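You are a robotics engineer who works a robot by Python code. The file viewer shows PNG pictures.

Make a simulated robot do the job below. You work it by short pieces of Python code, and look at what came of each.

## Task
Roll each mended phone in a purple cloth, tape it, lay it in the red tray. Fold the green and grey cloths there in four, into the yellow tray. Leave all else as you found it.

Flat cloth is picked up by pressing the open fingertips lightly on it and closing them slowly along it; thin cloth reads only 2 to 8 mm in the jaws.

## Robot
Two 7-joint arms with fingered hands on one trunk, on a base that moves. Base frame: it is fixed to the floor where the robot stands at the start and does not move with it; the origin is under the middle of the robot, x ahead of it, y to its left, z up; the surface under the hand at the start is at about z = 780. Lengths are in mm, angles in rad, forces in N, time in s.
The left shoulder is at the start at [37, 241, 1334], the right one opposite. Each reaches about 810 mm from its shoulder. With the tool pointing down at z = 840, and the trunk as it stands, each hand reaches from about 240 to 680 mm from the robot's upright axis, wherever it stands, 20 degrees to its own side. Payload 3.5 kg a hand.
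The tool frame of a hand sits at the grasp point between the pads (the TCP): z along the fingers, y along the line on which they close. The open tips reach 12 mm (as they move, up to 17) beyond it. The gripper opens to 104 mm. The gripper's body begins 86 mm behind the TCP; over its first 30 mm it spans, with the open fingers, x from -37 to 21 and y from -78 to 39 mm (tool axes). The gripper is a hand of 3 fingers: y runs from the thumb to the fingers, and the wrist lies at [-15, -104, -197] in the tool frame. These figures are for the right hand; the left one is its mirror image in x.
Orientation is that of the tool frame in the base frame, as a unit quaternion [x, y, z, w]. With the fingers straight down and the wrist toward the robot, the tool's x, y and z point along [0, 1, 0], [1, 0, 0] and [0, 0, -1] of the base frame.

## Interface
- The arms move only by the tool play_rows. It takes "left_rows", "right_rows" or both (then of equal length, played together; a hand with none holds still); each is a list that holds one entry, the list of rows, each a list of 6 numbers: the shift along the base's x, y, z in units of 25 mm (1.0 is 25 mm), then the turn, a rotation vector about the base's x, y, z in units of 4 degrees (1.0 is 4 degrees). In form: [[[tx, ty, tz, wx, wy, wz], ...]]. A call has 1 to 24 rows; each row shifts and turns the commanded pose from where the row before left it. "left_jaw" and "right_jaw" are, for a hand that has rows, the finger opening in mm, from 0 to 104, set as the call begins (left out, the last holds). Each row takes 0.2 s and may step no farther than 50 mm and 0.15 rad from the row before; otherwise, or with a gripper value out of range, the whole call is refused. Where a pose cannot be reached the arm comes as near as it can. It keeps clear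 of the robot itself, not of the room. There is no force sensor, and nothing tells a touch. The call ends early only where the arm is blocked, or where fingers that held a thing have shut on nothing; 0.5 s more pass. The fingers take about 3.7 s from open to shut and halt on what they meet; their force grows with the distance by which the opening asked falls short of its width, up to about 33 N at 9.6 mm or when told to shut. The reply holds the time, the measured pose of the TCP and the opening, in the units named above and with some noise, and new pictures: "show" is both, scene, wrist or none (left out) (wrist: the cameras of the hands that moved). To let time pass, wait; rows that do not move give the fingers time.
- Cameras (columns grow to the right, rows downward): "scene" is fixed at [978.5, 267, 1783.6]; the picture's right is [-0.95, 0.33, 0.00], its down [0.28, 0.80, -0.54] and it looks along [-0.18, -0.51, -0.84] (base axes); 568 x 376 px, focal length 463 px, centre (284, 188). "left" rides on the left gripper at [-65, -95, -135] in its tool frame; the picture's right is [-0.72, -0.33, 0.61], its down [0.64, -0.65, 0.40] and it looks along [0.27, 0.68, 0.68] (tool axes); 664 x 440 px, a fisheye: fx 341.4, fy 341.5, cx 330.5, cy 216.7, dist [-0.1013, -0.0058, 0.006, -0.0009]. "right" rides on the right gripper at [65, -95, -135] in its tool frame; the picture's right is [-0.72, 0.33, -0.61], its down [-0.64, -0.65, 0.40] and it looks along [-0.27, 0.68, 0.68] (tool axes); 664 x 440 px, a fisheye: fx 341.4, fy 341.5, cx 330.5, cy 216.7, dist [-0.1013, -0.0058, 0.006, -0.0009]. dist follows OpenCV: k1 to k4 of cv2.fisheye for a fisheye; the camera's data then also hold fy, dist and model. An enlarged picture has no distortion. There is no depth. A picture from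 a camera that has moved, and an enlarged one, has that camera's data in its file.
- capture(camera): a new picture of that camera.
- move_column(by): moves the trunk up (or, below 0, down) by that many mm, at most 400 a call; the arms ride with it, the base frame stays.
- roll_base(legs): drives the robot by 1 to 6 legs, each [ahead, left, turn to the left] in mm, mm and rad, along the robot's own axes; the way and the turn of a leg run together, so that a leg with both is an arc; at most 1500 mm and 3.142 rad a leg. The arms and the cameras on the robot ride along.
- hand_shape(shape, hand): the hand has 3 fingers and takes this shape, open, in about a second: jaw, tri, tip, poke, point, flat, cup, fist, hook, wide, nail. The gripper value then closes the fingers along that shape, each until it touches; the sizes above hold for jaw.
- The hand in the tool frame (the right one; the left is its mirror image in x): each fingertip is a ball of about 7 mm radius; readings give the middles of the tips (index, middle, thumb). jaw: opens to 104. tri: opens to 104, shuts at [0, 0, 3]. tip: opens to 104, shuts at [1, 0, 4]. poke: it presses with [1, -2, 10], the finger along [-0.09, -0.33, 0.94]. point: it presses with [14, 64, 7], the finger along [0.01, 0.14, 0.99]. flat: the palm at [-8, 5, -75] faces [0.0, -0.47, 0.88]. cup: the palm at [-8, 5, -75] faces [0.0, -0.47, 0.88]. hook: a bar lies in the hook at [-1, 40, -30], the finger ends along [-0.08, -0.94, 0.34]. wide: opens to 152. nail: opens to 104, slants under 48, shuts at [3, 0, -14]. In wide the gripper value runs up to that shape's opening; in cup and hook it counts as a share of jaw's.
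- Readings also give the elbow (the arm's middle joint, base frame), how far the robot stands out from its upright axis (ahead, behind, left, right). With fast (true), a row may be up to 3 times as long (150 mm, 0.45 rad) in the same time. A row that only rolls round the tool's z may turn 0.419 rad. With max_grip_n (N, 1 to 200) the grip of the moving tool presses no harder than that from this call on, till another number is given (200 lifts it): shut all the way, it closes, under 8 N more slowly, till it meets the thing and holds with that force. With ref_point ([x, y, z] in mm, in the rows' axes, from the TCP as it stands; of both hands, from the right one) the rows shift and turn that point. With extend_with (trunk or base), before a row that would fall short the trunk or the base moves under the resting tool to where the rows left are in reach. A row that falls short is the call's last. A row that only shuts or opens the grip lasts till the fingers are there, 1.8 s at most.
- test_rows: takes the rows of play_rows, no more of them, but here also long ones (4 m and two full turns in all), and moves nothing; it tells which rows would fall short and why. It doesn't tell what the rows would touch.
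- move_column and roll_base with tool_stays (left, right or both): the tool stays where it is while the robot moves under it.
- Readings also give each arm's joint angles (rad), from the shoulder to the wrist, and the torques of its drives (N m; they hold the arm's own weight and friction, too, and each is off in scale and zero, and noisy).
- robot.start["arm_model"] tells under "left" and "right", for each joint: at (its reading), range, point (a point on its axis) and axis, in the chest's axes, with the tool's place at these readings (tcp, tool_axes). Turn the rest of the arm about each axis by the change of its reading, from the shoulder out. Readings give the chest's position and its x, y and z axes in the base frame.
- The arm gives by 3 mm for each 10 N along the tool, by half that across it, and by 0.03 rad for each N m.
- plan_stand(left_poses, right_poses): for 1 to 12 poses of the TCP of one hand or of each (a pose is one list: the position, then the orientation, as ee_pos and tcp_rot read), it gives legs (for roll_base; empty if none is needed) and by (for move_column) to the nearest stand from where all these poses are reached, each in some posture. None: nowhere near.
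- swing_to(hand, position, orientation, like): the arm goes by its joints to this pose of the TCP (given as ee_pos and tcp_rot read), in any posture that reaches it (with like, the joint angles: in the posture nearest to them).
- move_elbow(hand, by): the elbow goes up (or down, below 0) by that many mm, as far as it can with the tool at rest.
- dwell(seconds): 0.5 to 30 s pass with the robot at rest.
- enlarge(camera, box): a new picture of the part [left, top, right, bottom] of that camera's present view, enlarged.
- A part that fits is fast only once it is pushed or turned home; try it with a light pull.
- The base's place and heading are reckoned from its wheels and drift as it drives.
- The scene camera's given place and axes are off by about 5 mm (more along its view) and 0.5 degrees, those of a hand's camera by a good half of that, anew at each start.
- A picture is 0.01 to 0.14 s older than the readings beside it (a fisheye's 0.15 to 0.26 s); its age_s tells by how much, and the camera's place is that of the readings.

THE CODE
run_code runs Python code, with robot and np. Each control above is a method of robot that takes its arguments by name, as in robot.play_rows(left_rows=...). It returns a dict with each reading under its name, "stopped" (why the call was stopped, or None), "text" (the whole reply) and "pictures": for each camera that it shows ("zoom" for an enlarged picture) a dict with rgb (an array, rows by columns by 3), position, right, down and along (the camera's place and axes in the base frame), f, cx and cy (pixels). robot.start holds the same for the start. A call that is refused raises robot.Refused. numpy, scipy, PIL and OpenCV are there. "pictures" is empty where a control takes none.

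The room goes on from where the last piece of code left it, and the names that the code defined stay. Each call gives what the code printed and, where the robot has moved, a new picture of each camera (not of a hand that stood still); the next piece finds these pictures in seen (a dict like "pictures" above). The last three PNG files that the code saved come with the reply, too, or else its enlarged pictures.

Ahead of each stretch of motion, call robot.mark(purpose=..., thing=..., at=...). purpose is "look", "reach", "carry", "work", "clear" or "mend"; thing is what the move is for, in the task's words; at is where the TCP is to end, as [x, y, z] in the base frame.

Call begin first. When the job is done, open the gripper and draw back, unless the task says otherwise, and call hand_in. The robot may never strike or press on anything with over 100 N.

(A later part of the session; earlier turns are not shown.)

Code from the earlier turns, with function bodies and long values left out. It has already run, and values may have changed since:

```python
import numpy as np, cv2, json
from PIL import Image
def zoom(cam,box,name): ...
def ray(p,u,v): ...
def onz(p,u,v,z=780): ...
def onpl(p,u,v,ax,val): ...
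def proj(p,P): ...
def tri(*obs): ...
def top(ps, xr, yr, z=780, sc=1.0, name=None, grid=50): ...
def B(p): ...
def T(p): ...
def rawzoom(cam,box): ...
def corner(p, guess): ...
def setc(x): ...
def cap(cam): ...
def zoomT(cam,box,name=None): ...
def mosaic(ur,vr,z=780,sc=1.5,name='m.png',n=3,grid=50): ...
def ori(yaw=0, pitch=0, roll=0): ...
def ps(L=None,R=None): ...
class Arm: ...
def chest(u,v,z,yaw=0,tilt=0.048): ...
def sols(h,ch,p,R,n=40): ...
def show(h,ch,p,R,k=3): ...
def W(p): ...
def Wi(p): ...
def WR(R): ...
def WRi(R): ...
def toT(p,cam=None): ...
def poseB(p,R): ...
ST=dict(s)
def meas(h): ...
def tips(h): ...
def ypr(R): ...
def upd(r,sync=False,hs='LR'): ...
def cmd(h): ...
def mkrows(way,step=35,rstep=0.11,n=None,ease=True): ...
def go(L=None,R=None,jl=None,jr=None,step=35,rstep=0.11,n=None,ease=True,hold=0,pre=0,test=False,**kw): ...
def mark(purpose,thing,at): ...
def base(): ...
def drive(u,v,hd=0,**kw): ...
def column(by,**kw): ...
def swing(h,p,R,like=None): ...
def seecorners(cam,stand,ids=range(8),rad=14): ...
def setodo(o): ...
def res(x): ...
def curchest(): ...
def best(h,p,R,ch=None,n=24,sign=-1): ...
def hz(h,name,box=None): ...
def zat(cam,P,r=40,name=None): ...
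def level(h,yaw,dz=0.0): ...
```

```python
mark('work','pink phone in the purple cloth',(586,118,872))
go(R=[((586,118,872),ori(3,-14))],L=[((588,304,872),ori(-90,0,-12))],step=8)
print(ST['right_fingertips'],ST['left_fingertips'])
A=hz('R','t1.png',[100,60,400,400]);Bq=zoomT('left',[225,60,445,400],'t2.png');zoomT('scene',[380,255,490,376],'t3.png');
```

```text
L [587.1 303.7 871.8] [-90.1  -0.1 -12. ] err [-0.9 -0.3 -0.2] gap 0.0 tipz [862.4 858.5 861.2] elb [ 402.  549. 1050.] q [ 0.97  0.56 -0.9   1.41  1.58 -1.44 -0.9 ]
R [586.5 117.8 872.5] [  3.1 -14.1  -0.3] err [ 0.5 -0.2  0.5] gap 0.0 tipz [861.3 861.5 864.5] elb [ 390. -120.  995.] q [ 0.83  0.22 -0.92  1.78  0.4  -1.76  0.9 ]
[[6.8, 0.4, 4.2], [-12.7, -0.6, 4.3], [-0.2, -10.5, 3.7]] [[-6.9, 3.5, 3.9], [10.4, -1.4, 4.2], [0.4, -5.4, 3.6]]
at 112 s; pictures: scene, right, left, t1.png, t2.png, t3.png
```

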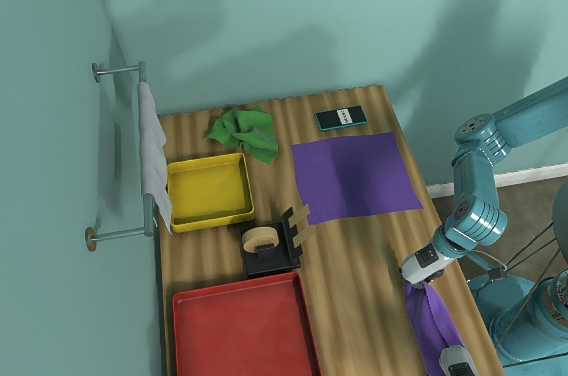

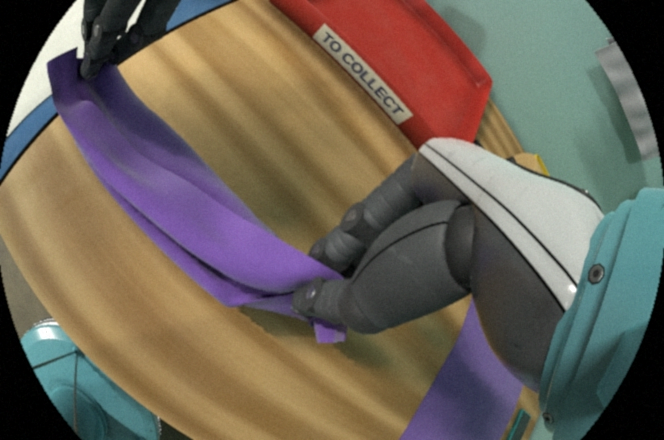

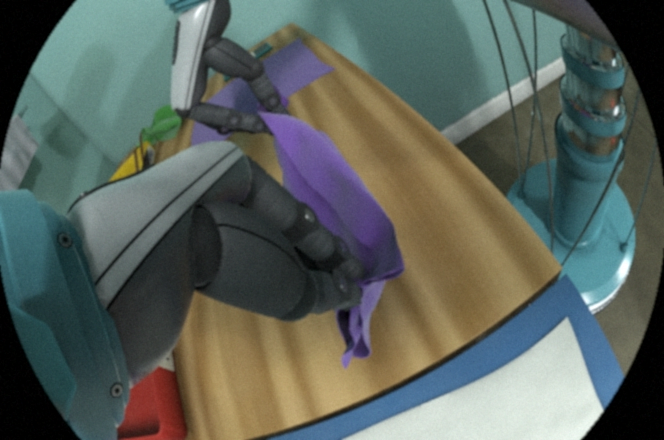

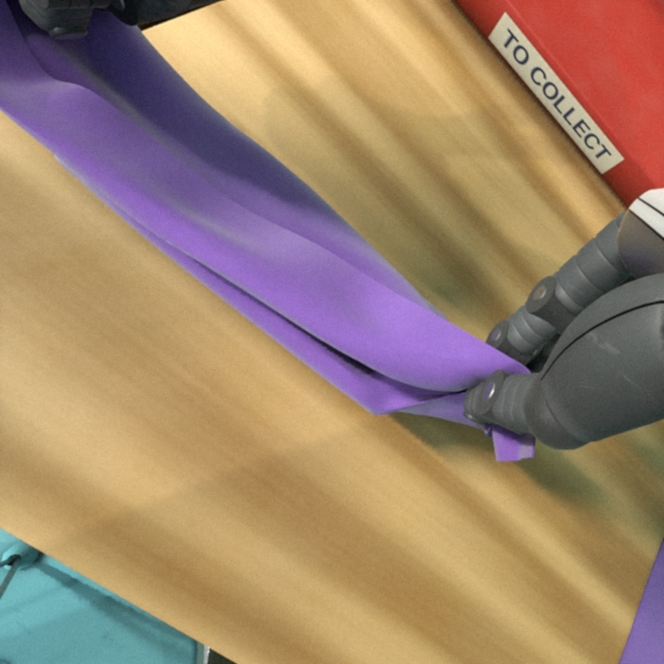

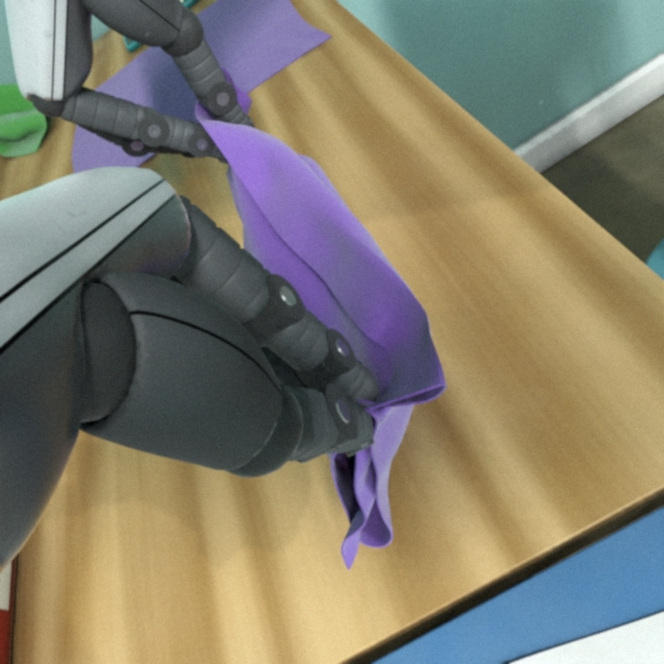

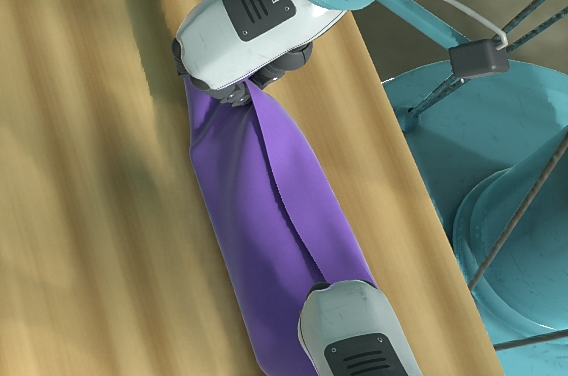

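```python
S=zoomT('scene',[380,255,490,376])
def epi(p,c,q,zs,name=None,col=(255,255,0),im=None):
    im=q['rgb'].copy() if im is None else im
    for z in zs:
        P=onz(p,*c,z); d=proj(q,P); cv2.circle(im,(int(d[0]),int(d[1])),2,col,-1); cv2.putText(im,str(z),(int(d[0])+3,int(d[1])),0,0.33,col,1)
    if name: Image.fromarray(im).save(name)
    return im
im=epi(A,(372,412),S,range(790,870,15)); im=epi(A,(55,157),S,range(790,870,15),'t1.png',im=im)
im=epi(A,(372,412),Bq,range(790,870,15)); im=epi(S,(190,153),Bq,range(790,870,15),'t2.png',col=(0,255,255),im=im)
im=epi(S,(190,153),A,range(790,870,15),col=(0,255,255));im=epi(S,(258,362),A,range(790,870,15),'t3.png',col=(0,255,255),im=im)
for z in (790,810,830,850): print(z,onz(A,372,412,z).round(),onz(S,190,153,z).round(),onz(S,258,362,z).round())
```

```text
790 [559. 134. 790.] [608. 136. 790.] [611. 277. 790.]
810 [556. 138. 810.] [614. 141. 810.] [617. 280. 810.]
830 [553. 142. 830.] [621. 147. 830.] [624. 282. 830.]
850 [551. 146. 850.] [627. 152. 850.] [630. 285. 850.]
at 112 s; pictures: t1.png, t2.png, t3.png
```

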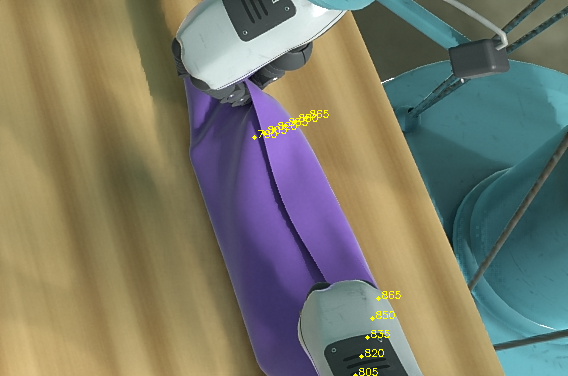

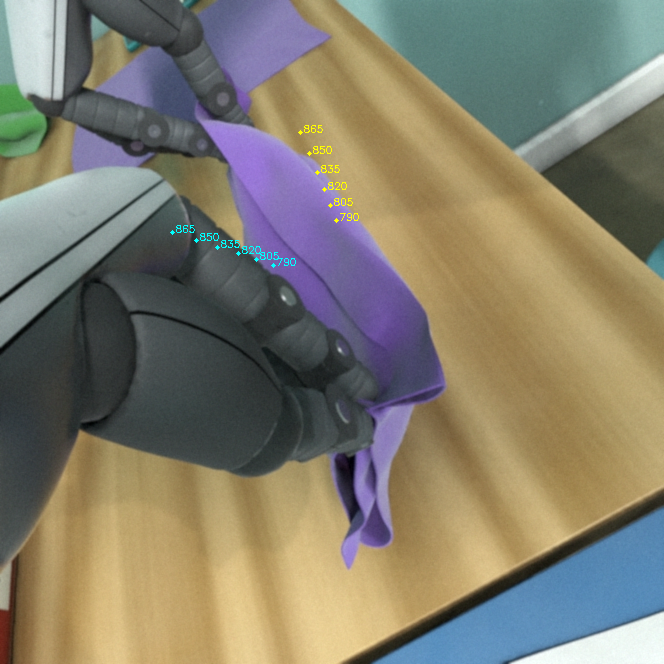

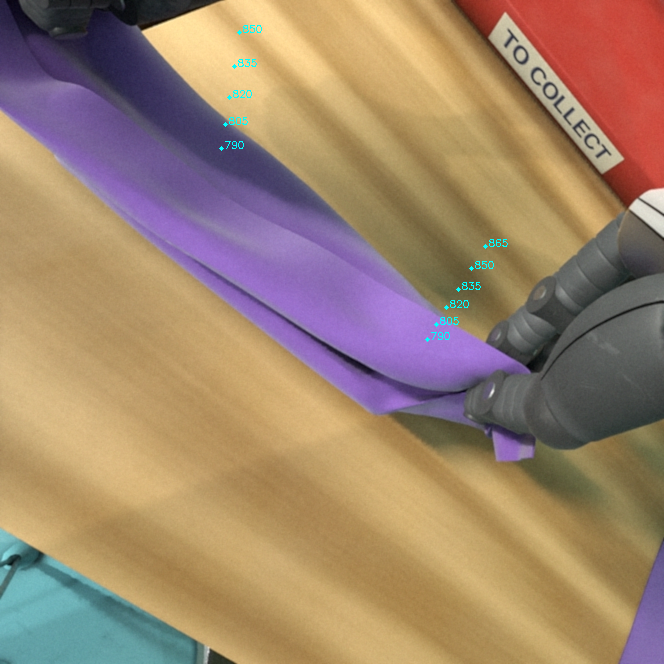

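```python
mark('work','pink phone in the purple cloth',(592,118,802))
kw=dict(R=[((630,118,866),ori(3,-6)),((652,118,842),ori(3,0)),((646,118,822),ori(3,4)),((622,118,808),ori(3,8)),((590,118,802),ori(3,10))],
        L=[((632,304,866),ori(-90,0,-5)),((654,304,842),ori(-90,0,0)),((648,304,822),ori(-90,0,3)),((624,304,808),ori(-90,0,7)),((592,304,802),ori(-90,0,10))],step=12)
if go(test=True,**kw): go(**kw)
print(ST['right_fingertips'],ST['left_fingertips'])
A=hz('R','t1.png',[100,60,400,400]);Bq=zoomT('left',[225,60,445,400],'t2.png');M=mosaic((520,760),(40,360),z=787,sc=2.5,name='t3.png',n=5,grid=20)
```

```text
15 rows: every row is in reach
L [591.  303.5 802. ] [-90.    0.1  10. ] err [-1.  -0.5  0. ] gap 0.0 tipz [790.7 794.  791.5] elb [ 350.  577. 1019.] q [ 0.74  0.67 -0.92  1.64  1.31 -1.03 -1.02]
R [591.  117.9 802.4] [ 3.2  9.8 -0.2] err [ 1.  -0.1  0.4] gap 0.0 tipz [791.2 791.1 790. ] elb [ 323. -150.  955.] q [ 0.58  0.34 -1.09  1.85 -0.15 -1.35  1.09]
[[6.1, 1.2, 4.5], [-12.7, -0.6, 4.3], [-0.2, -10.5, 3.7]] [[-6.6, 3.7, 3.2], [9.9, -2.5, 2.8], [0.4, -5.4, 3.6]]
at 115 s; pictures: scene, right, left, t1.png, t2.png, t3.png
```

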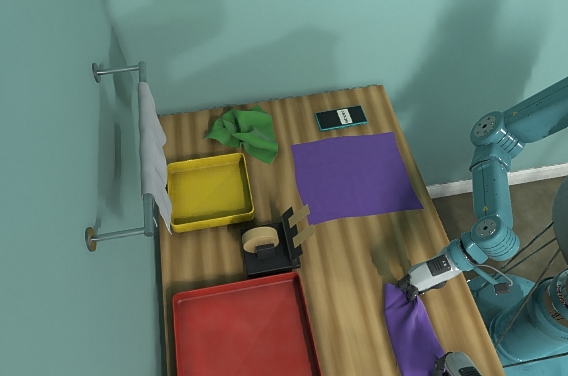

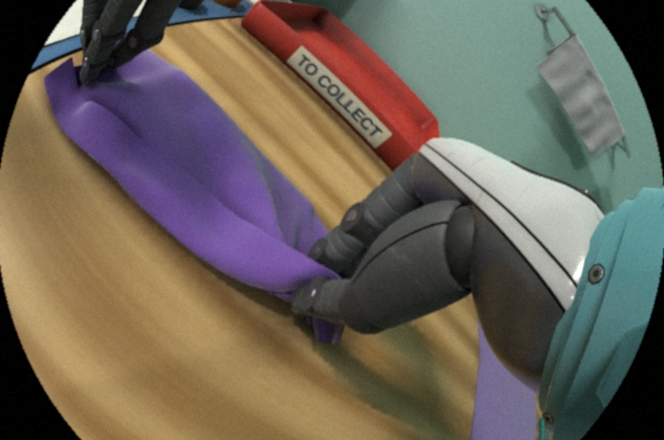

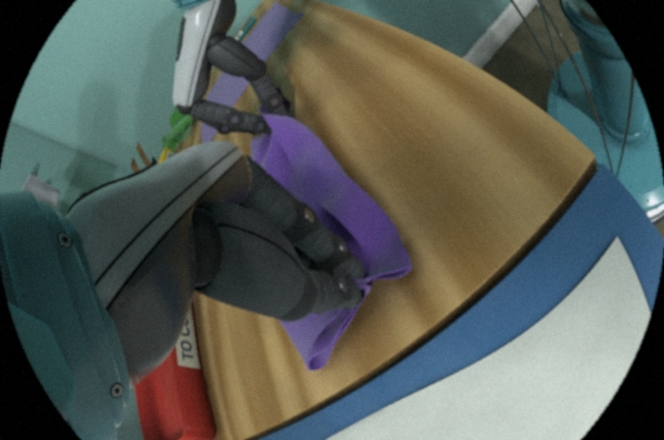

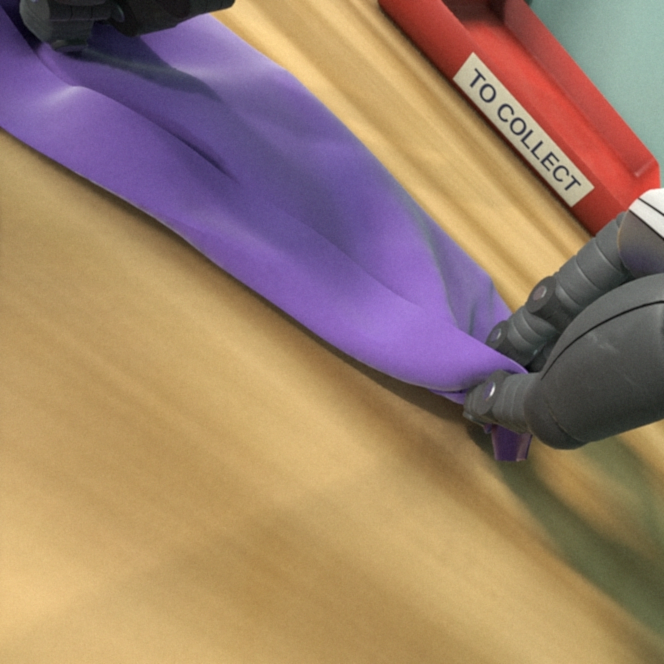

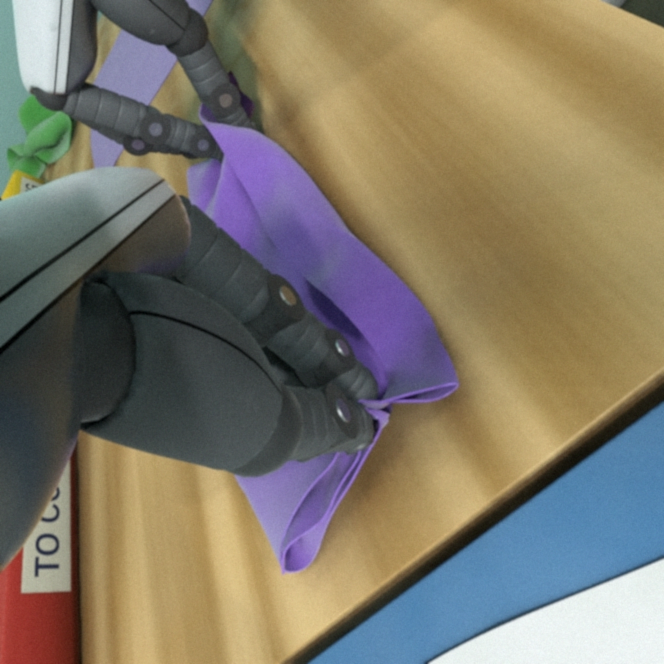

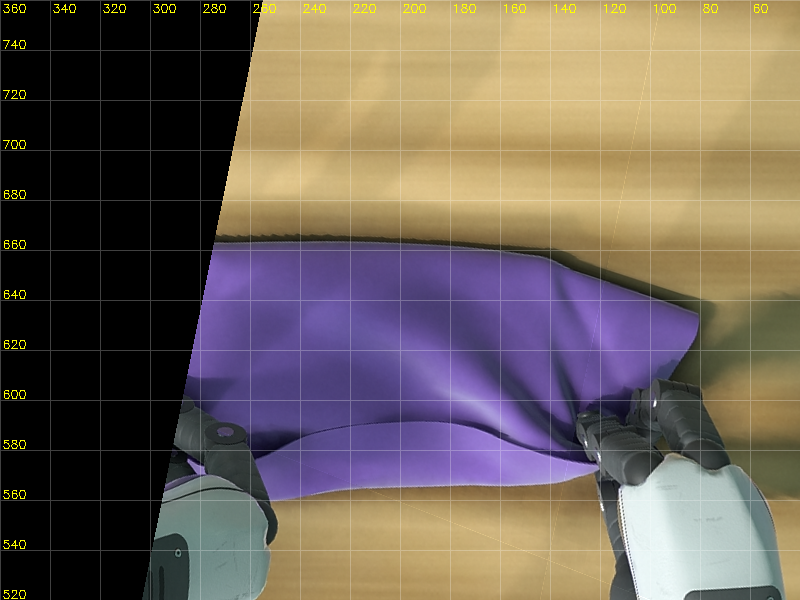

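```python
mark('work','pink phone in the purple cloth',(538,115,868))
kw=dict(R=[((574,116,818),ori(3,8)),((552,115,845),ori(3,0)),((538,115,868),ori(3,-6))],
        L=[((576,306,818),ori(-90,0,8)),((554,307,845),ori(-90,0,2)),((540,307,868),ori(-90,0,-4))],step=10)
if go(test=True,**kw): go(**kw)
print(ST['right_fingertips'],ST['left_fingertips'])
A=hz('R','t1.png',[100,60,400,400]);Bq=zoomT('left',[225,60,445,400],'t2.png');S=zoomT('scene',[380,255,490,376],'t3.png')
```

```text
10 rows: every row is in reach
L [539.4 307.2 867.6] [-90.   -0.2  -3.8] err [-0.6  0.2 -0.4] gap 0.0 tipz [857.8 857.4 857.1] elb [ 356.  593. 1042.] q [ 0.82  0.74 -0.89  1.79  1.48 -1.28 -0.79]
R [538.4 114.9 868.6] [ 3.3 -6.  -0.1] err [ 0.4 -0.1  0.6] gap 0.0 tipz [857.7 857.4 859. ] elb [ 348. -138.  966.] q [ 0.66  0.29 -0.97  2.06  0.18 -1.78  0.97]
[[7.0, 0.8, 3.8], [-12.7, -0.6, 4.3], [-0.2, -10.5, 3.7]] [[-6.6, 3.7, 3.2], [9.9, -3.7, 2.6], [1.0, -5.5, 3.5]]
at 118 s; pictures: scene, right, left, t1.png, t2.png, t3.png
```

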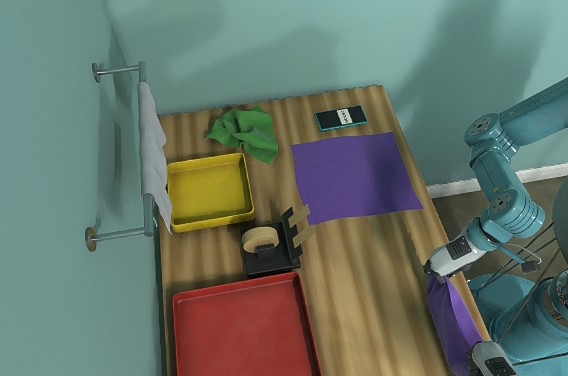

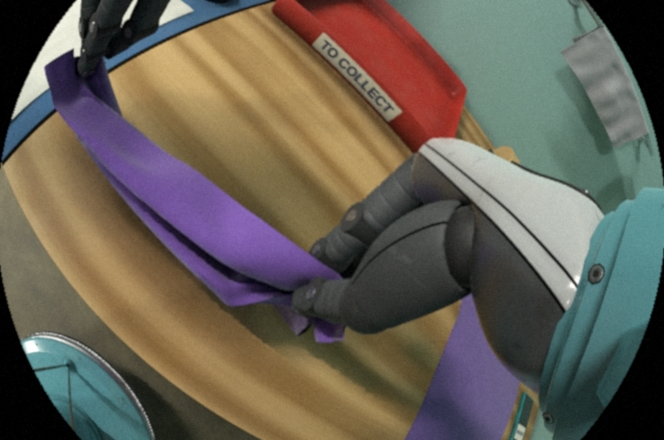

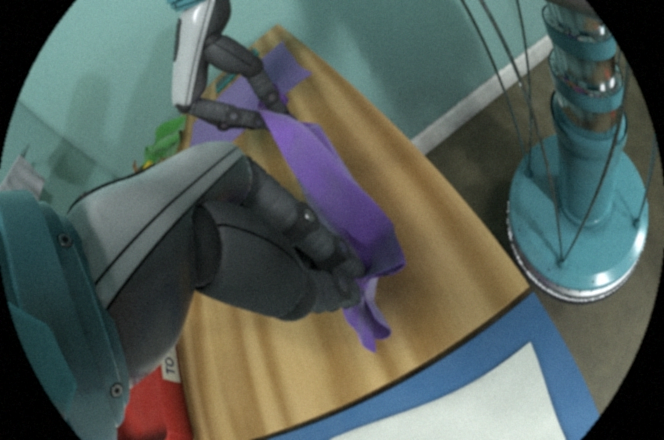

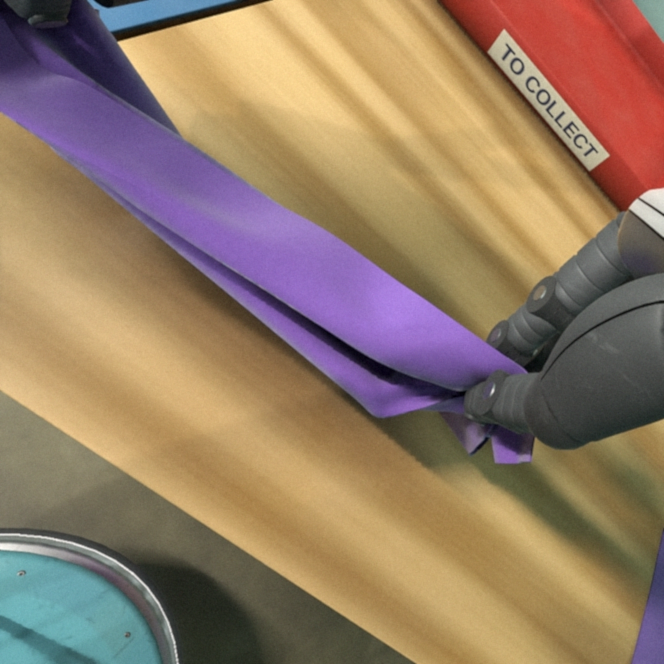

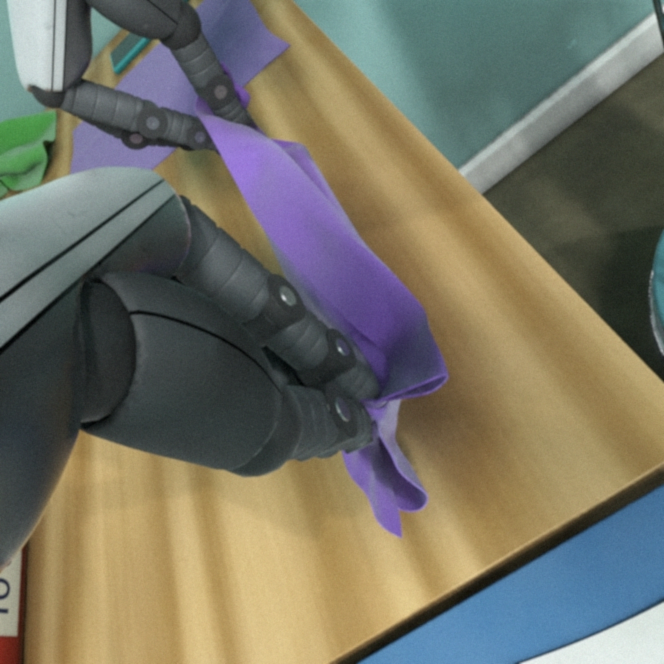

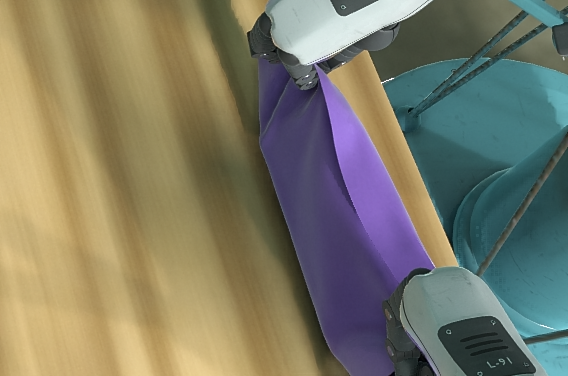

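```python
print('A',tri((A,380,416),(Bq,302,143)))
for z in (785,795,805): print(z,onz(S,260,143,z).round(),onz(S,327,350,z).round())
print(tips('R'),tips('L'))
```

```text
A (array([506.5, 139.5, 842.2]), [0.2, 0.2])
785 [555. 137. 785.] [562. 278. 785.]
795 [559. 140. 795.] [566. 280. 795.]
805 [562. 143. 805.] [570. 281. 805.]
[[538.4167 121.8843 864.7264]
 [538.0982 102.1335 864.4059]
 [527.6179 114.0576 866.0182]] [[532.5831 303.5183 864.8326]
 [549.0845 310.9244 864.3612]
 [540.144  312.723  864.0598]]
at 118 s; pictures: none, as the robot has not moved
```

```python
top([cap('right')],(400,600),(60,360),z=780.5,sc=3,name='t1.png',grid=20);top([cap('left')],(400,600),(60,360),z=780.5,sc=3,name='t2.png',grid=20)
kw1=dict(R=[((470,115,868),ori(8,-2)),((424,115,864),ori(12,0)),((422,115,846),ori(12,0))],L=[((469,307,868),ori(-90,0,-4)),((421,307,864),ori(-90,0,-4)),((419,307,846),ori(-90,0,-4))],step=16)
go(test=True,**kw1)
best('R',(422,115,846),ori(12,0));best('L',(419,307,846),ori(-90,0,-4));best('R',(422,115,846),ori(3,0));
```

```text
11 rows: right hand would fall short: row 8, 9 (row 8: the arm would meet the robot's body; short by 4.0 mm and 0.0 rad; the last pose is in reach with the trunk moved by 50.0 mm; with extend_with the robot looks for a place from which the rows are in reach)
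R (422, 115, 846) [12. -0.  0.] (np.float64(0.12), array([ 0.64,  0.5 , -1.42,  2.39, -0.02, -1.76,  1.25]), array([ 325., -192.,  972.]))
L (419, 307, 846) [-90.  -0.  -4.] (np.float64(0.3), array([ 0.66,  0.99, -1.04,  2.22,  1.33, -1.03, -0.57]), array([ 297.,  647., 1060.]))
R (422, 115, 846) [ 3. -0.  0.] (np.float64(0.15), array([ 0.44,  0.39, -1.26,  2.37, -0.2 , -1.86,  1.17]), array([ 281., -163.,  940.]))
at 118 s; pictures: scene, t1.png, t2.png
```

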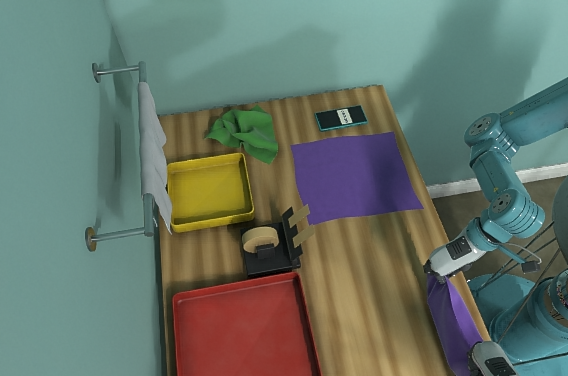

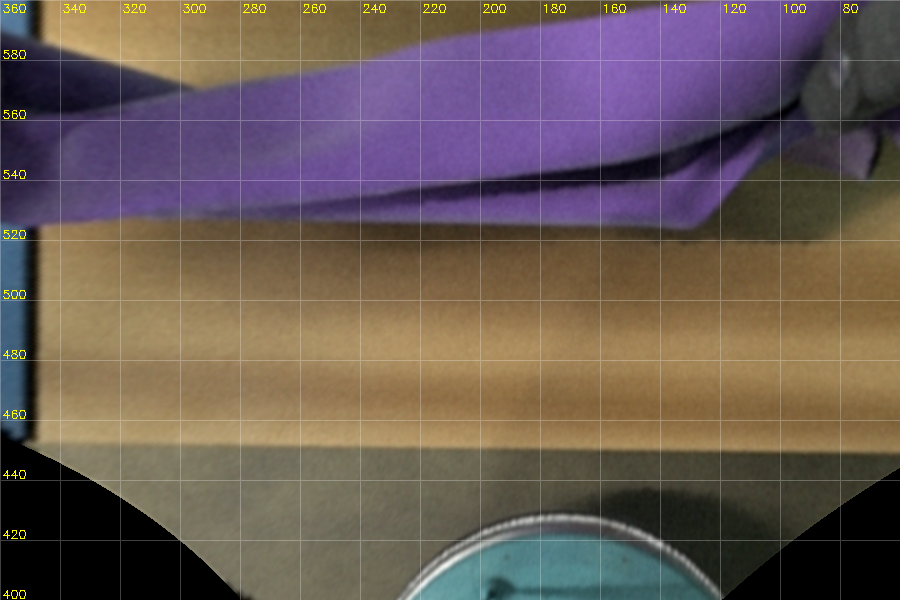

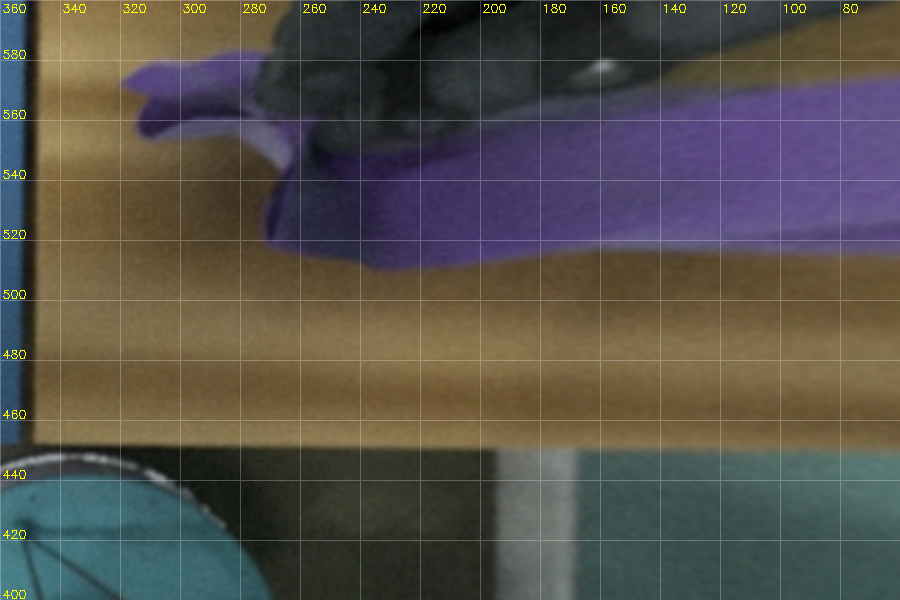

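```python
for y,p in ((12,-6),(25,0),(25,-6),(35,-3),(3,-6)):
    kw1=dict(R=[((470,115,864),ori((y+3)/2,-4)),((425,115,860),ori(y,p)),((422,115,846),ori(y,p))],L=[((469,307,864),ori(-90,0,-4)),((422,307,860),ori(-90,0,-4)),((419,307,846),ori(-90,0,-4))],step=16)
    print(y,p); go(test=True,**kw1)
```

```text
12 -6
10 rows: every row is in reach
25 0
10 rows: right hand would fall short: row 8, 9 (row 8: the arm would meet the robot's body; short by 10.0 mm and 0.052 rad; the last pose is in reach with the trunk moved by 50.0 mm; with extend_with the robot looks for a place from which the rows are in reach)
25 -6
10 rows: every row is in reach
35 -3
10 rows: right hand would fall short: row 8, 9 (row 8: the arm would meet the robot's body; short by 6.0 mm and 0.052 rad; the last pose is in reach with the trunk moved by 50.0 mm; with extend_with the robot looks for a place from which the rows are in reach)
3 -6
10 rows: every row is in reach
at 118 s; pictures: scene
```

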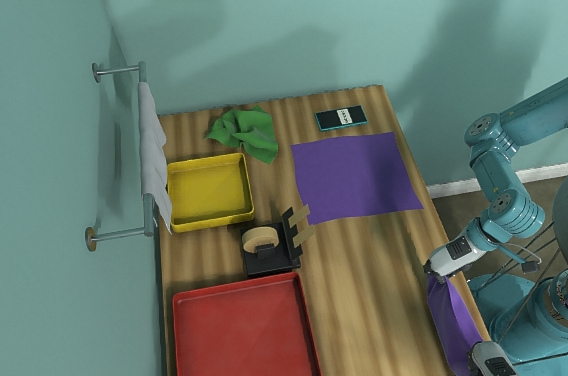

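```python
mark('work','pink phone in the purple cloth',(462,115,849))
kw1=dict(R=[((470,115,865),ori(6,-6)),((426,115,861),ori(8,-6)),((422,115,847),ori(8,-6)),((440,115,848),ori(8,-7)),((464,115,849),ori(6,-10))],
         L=[((469,307,865),ori(-90,0,-4)),((423,307,861),ori(-90,0,-4)),((419,307,847),ori(-90,0,-4)),((438,307,848),ori(-90,0,-6)),((462,307,849),ori(-90,0,-10))],step=11)
if go(test=True,**kw1): go(**kw1)
print(ST['right_fingertips'],ST['left_fingertips'])
A=hz('R','t1.png',[100,60,400,400]);Bq=zoomT('left',[225,60,445,400],'t2.png');S=zoomT('scene',[420,250,530,371],'t3.png')
```

```text
18 rows: every row is in reach
L [461.4 306.  848.5] [-90.   -0.1 -10.1] err [-0.6 -1.  -0.5] gap 0.0 tipz [839.5 837.2 837.9] elb [ 321.  616. 1036.] q [ 0.68  0.84 -0.91  1.98  1.47 -1.24 -0.68]
R [464.6 114.5 849.3] [  6.1 -10.2  -0. ] err [ 0.6 -0.5  0.3] gap 0.0 tipz [838.4 838.2 840.5] elb [ 313. -149.  949.] q [ 0.53  0.33 -1.04  2.22  0.15 -1.86  1.01]
[[7.0, 0.8, 3.8], [-12.7, -0.6, 4.3], [-0.2, -10.5, 3.7]] [[-6.6, 3.7, 3.2], [9.9, -3.7, 2.6], [1.0, -5.5, 3.5]]
at 122 s; pictures: scene, right, left, t1.png, t2.png, t3.png
```

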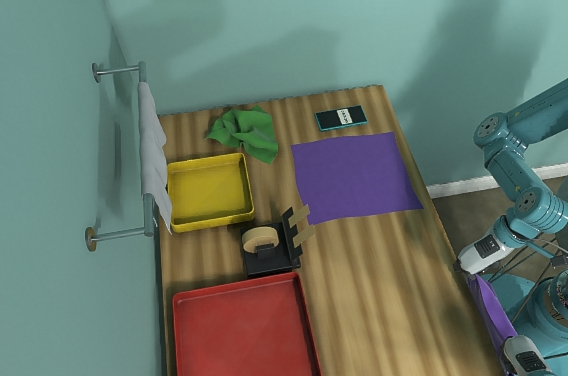

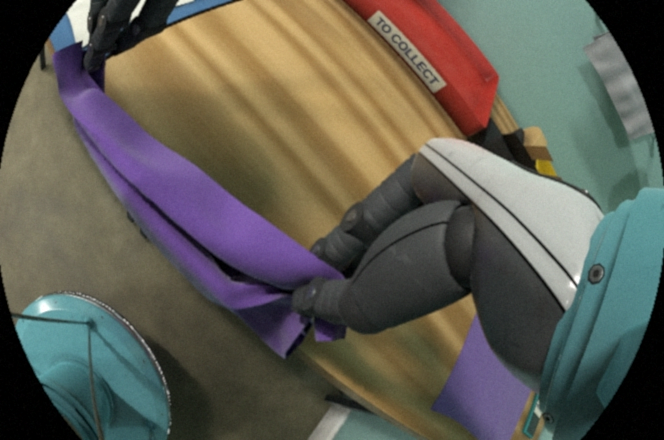

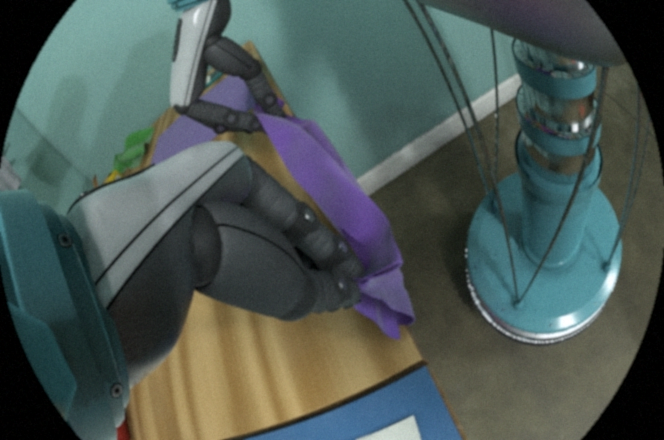

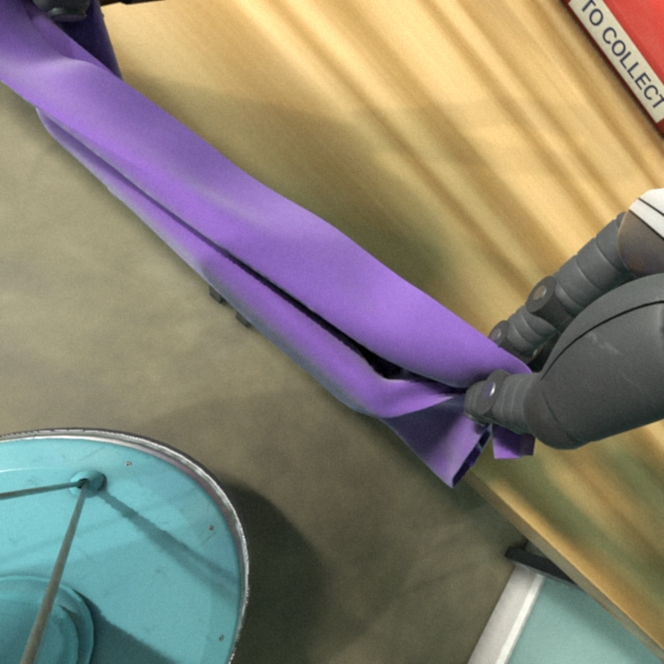

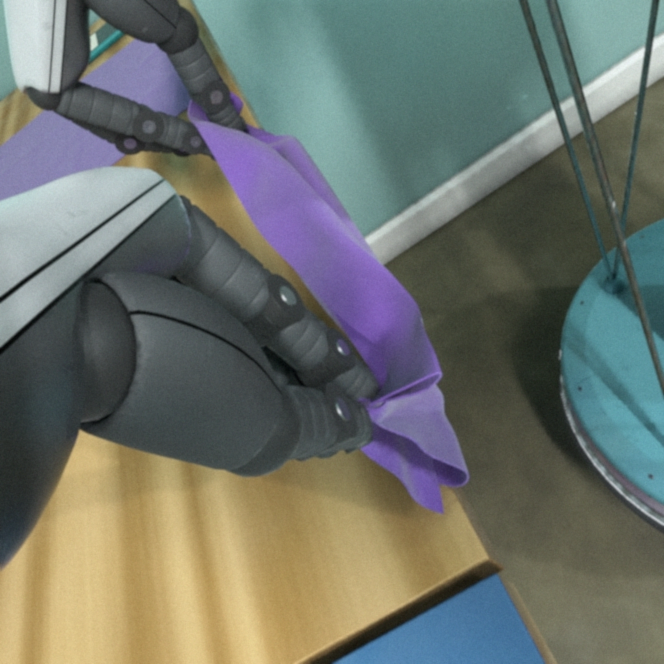

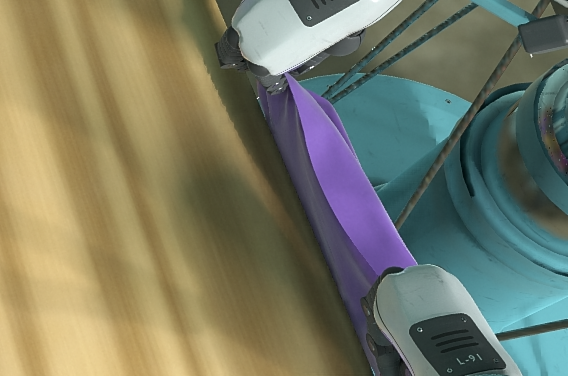

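```python
mark('work','pink phone in the purple cloth',(560,116,810))
kw1=dict(R=[((484,115,842),ori(6,-14)),((503,115,831),ori(5,-18)),((528,116,820),ori(4,-22)),((560,116,810),ori(3,-24))],
         L=[((482,307,842),ori(-90,0,-14)),((501,307,831),ori(-90,0,-18)),((526,306,820),ori(-90,0,-21)),((558,306,810),ori(-90,0,-23))],step=9)
if go(test=True,**kw1): go(**kw1)
print(ST['right_fingertips'],ST['left_fingertips'])
A=hz('R','t1.png',[100,60,400,440]);Bq=zoomT('left',[225,60,485,400],'t2.png');M=mosaic((430,660),(40,360),z=787,sc=2.5,name='t3.png',n=5,grid=20)
```

```text
14 rows: every row is in reach
L [557.1 305.4 809.8] [-90.2  -0.2 -23. ] err [-0.9 -0.6 -0.2] gap 0.0 tipz [802.4 796.5 799.2] elb [ 398.  527. 1029.] q [ 0.92  0.49 -0.94  1.19  1.63 -1.48 -0.99]
R [560.4 116.1 810.9] [  3.3 -24.2   0.1] err [0.4 0.1 0.9] gap 0.0 tipz [800.1 800.2 804.8] elb [ 377. -117.  983.] q [ 0.77  0.22 -0.94  1.63  0.48 -1.7   0.88]
[[7.0, 0.8, 3.8], [-12.7, -0.6, 4.3], [-0.2, -10.5, 3.7]] [[-6.6, 3.7, 3.2], [9.9, -3.7, 2.6], [1.0, -5.5, 3.5]]
at 125 s; pictures: scene, right, left, t1.png, t2.png, t3.png
```

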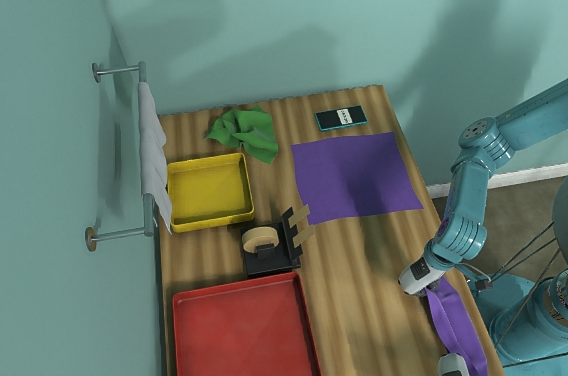

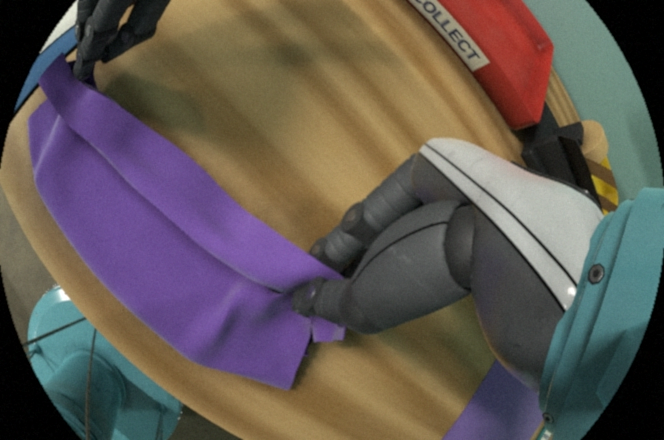

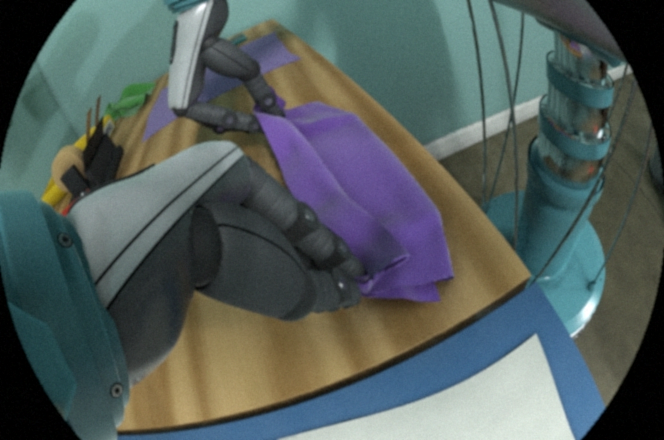

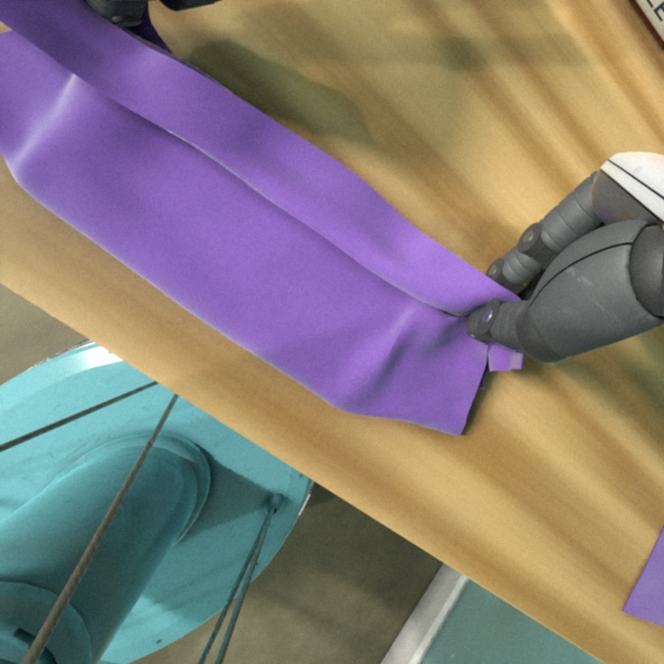

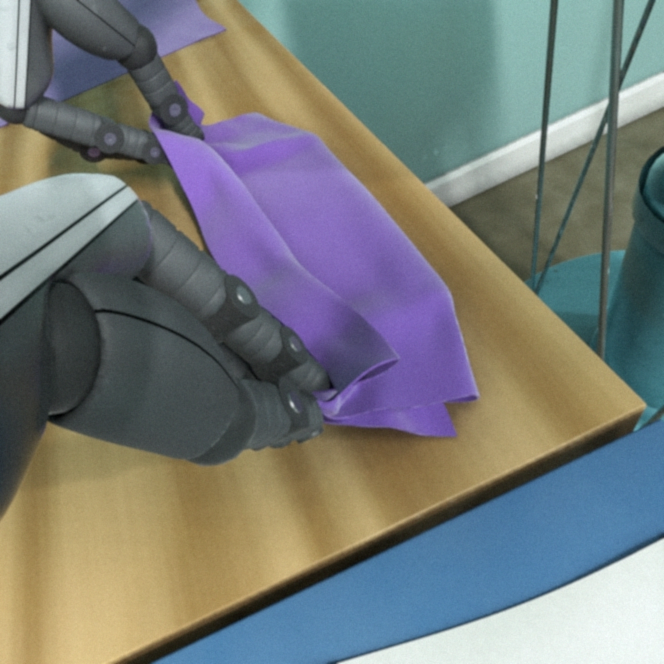

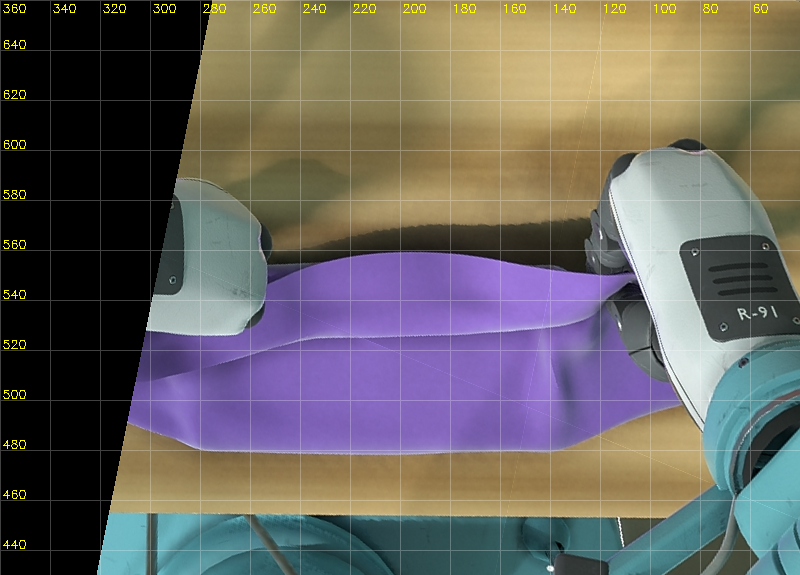

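```python
mark('carry','pink phone in the purple cloth',(685,116,804))
kw1=dict(R=[((694,116,807),ori(3,-4)),((686,116,803),ori(3,4))],L=[((692,306,807),ori(-90,0,4)),((684,306,803),ori(-90,0,10))],step=22)
if go(test=True,**kw1): go(**kw1)
mark('clear','purple roll',(676,100,845))
go(R=[((684,112,812),None),((676,100,848),ori(3,4))],L=[((684,312,812),None),((680,322,848),ori(-80,0,8))],step=14,pre=3,jl=20,jr=22)
A=hz('R','t1.png',[60,60,400,440]);Bq=zoomT('left',[225,60,485,400],'t2.png');M=mosaic((570,760),(40,360),z=790,sc=2.5,name='t3.png',n=5,grid=20)
```

```text
9 rows: every row is in reach
L [683.1 305.3 803.1] [-90.1  -0.   10. ] err [-0.9 -0.7  0.1] gap 0.0 tipz [791.8 795.8 792.8] elb [ 409.  519. 1038.] q [ 0.96  0.46 -0.93  1.12  1.44 -1.09 -1.3 ]
R [686.3 115.6 803.9] [3.  4.  0.2] err [ 0.3 -0.4  0.9] gap 0.0 tipz [793.2 792.5 792.5] elb [ 383. -116.  989.] q [ 0.8   0.22 -1.    1.44  0.12 -1.2   0.93]
L [679.6 321.7 848.1] [-80.1  -0.3   7.9] err [-0.4 -0.3  0.1] gap 19.8 tipz [835.5 838.8 838.2] elb [ 401.  549. 1050.] q [ 0.97  0.57 -0.91  1.34  1.37 -1.11 -0.98]
R [676.7  99.9 848.7] [3.2 3.9 0.2] err [ 0.7 -0.1  0.7] gap 24.3 tipz [839.6 838.8 838.3] elb [ 385. -136.  995.] q [ 0.82  0.28 -0.96  1.62  0.18 -1.34  0.9 ]
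at 130 s; pictures: scene, right, left, t1.png, t2.png, t3.png
```

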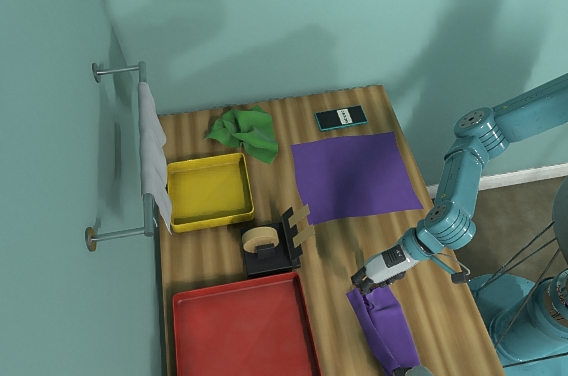

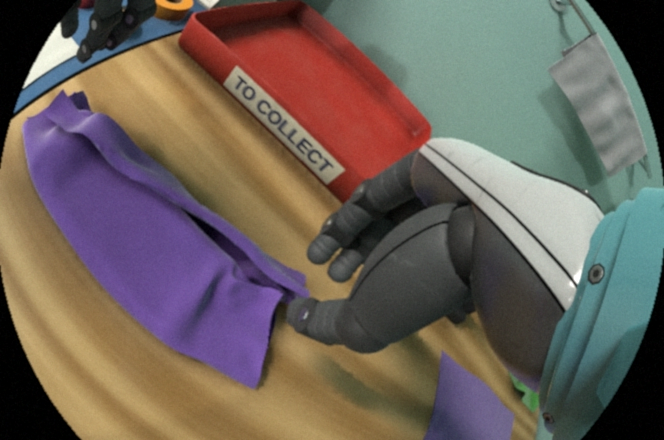

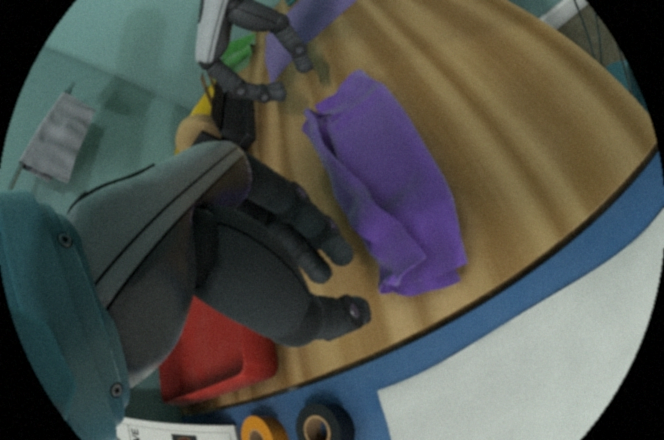

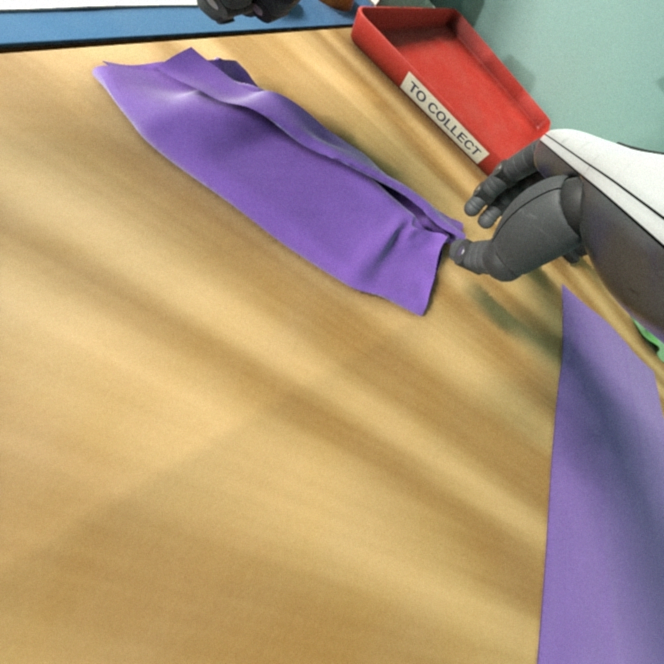

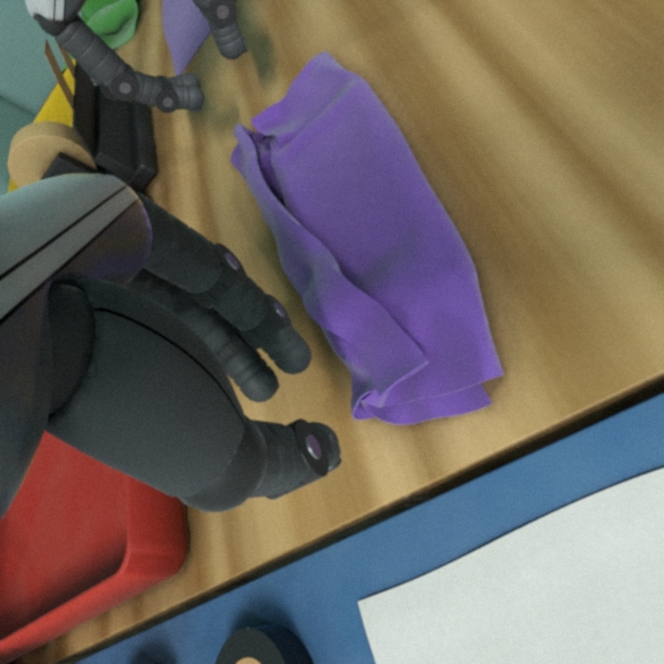

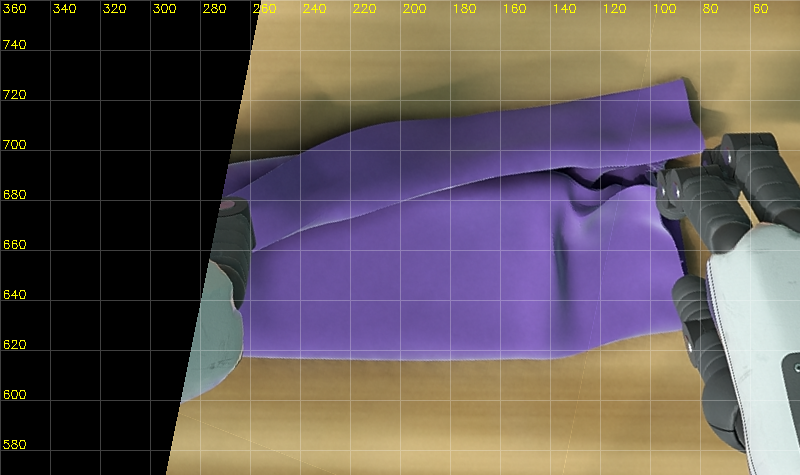

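```python
mark('reach','loose end of the purple cloth',(714,170,812))
go(R=[((700,140,838),ori(8,2)),((713,170,815),ori(8,0))],L=[((668,330,850),ori(-70,0,8))],step=18,jr=16)
A=hz('R','t1.png');Bq=zoomT('left',[225,90,405,300],'t2.png');M=mosaic((620,760),(80,280),z=790,sc=4,name='t3.png',n=6,grid=20)
```

```text
L [667.2 330.1 850. ] [-70.2  -0.2   7.9] err [-0.8  0.1  0. ] gap 19.8 tipz [837.4 840.7 840.1] elb [ 382.  570. 1045.] q [ 0.91  0.64 -0.9   1.5   1.24 -1.04 -0.7 ]
R [713.5 170.2 815.7] [ 8.2 -0.2  0. ] err [0.5 0.2 0.7] gap 14.7 tipz [805.2 805.  805.9] elb [ 414.  -57. 1017.] q [ 0.94  0.02 -0.99  1.14  0.23 -1.16  0.78]
at 132 s; pictures: scene, right, left, t1.png, t2.png, t3.png
```

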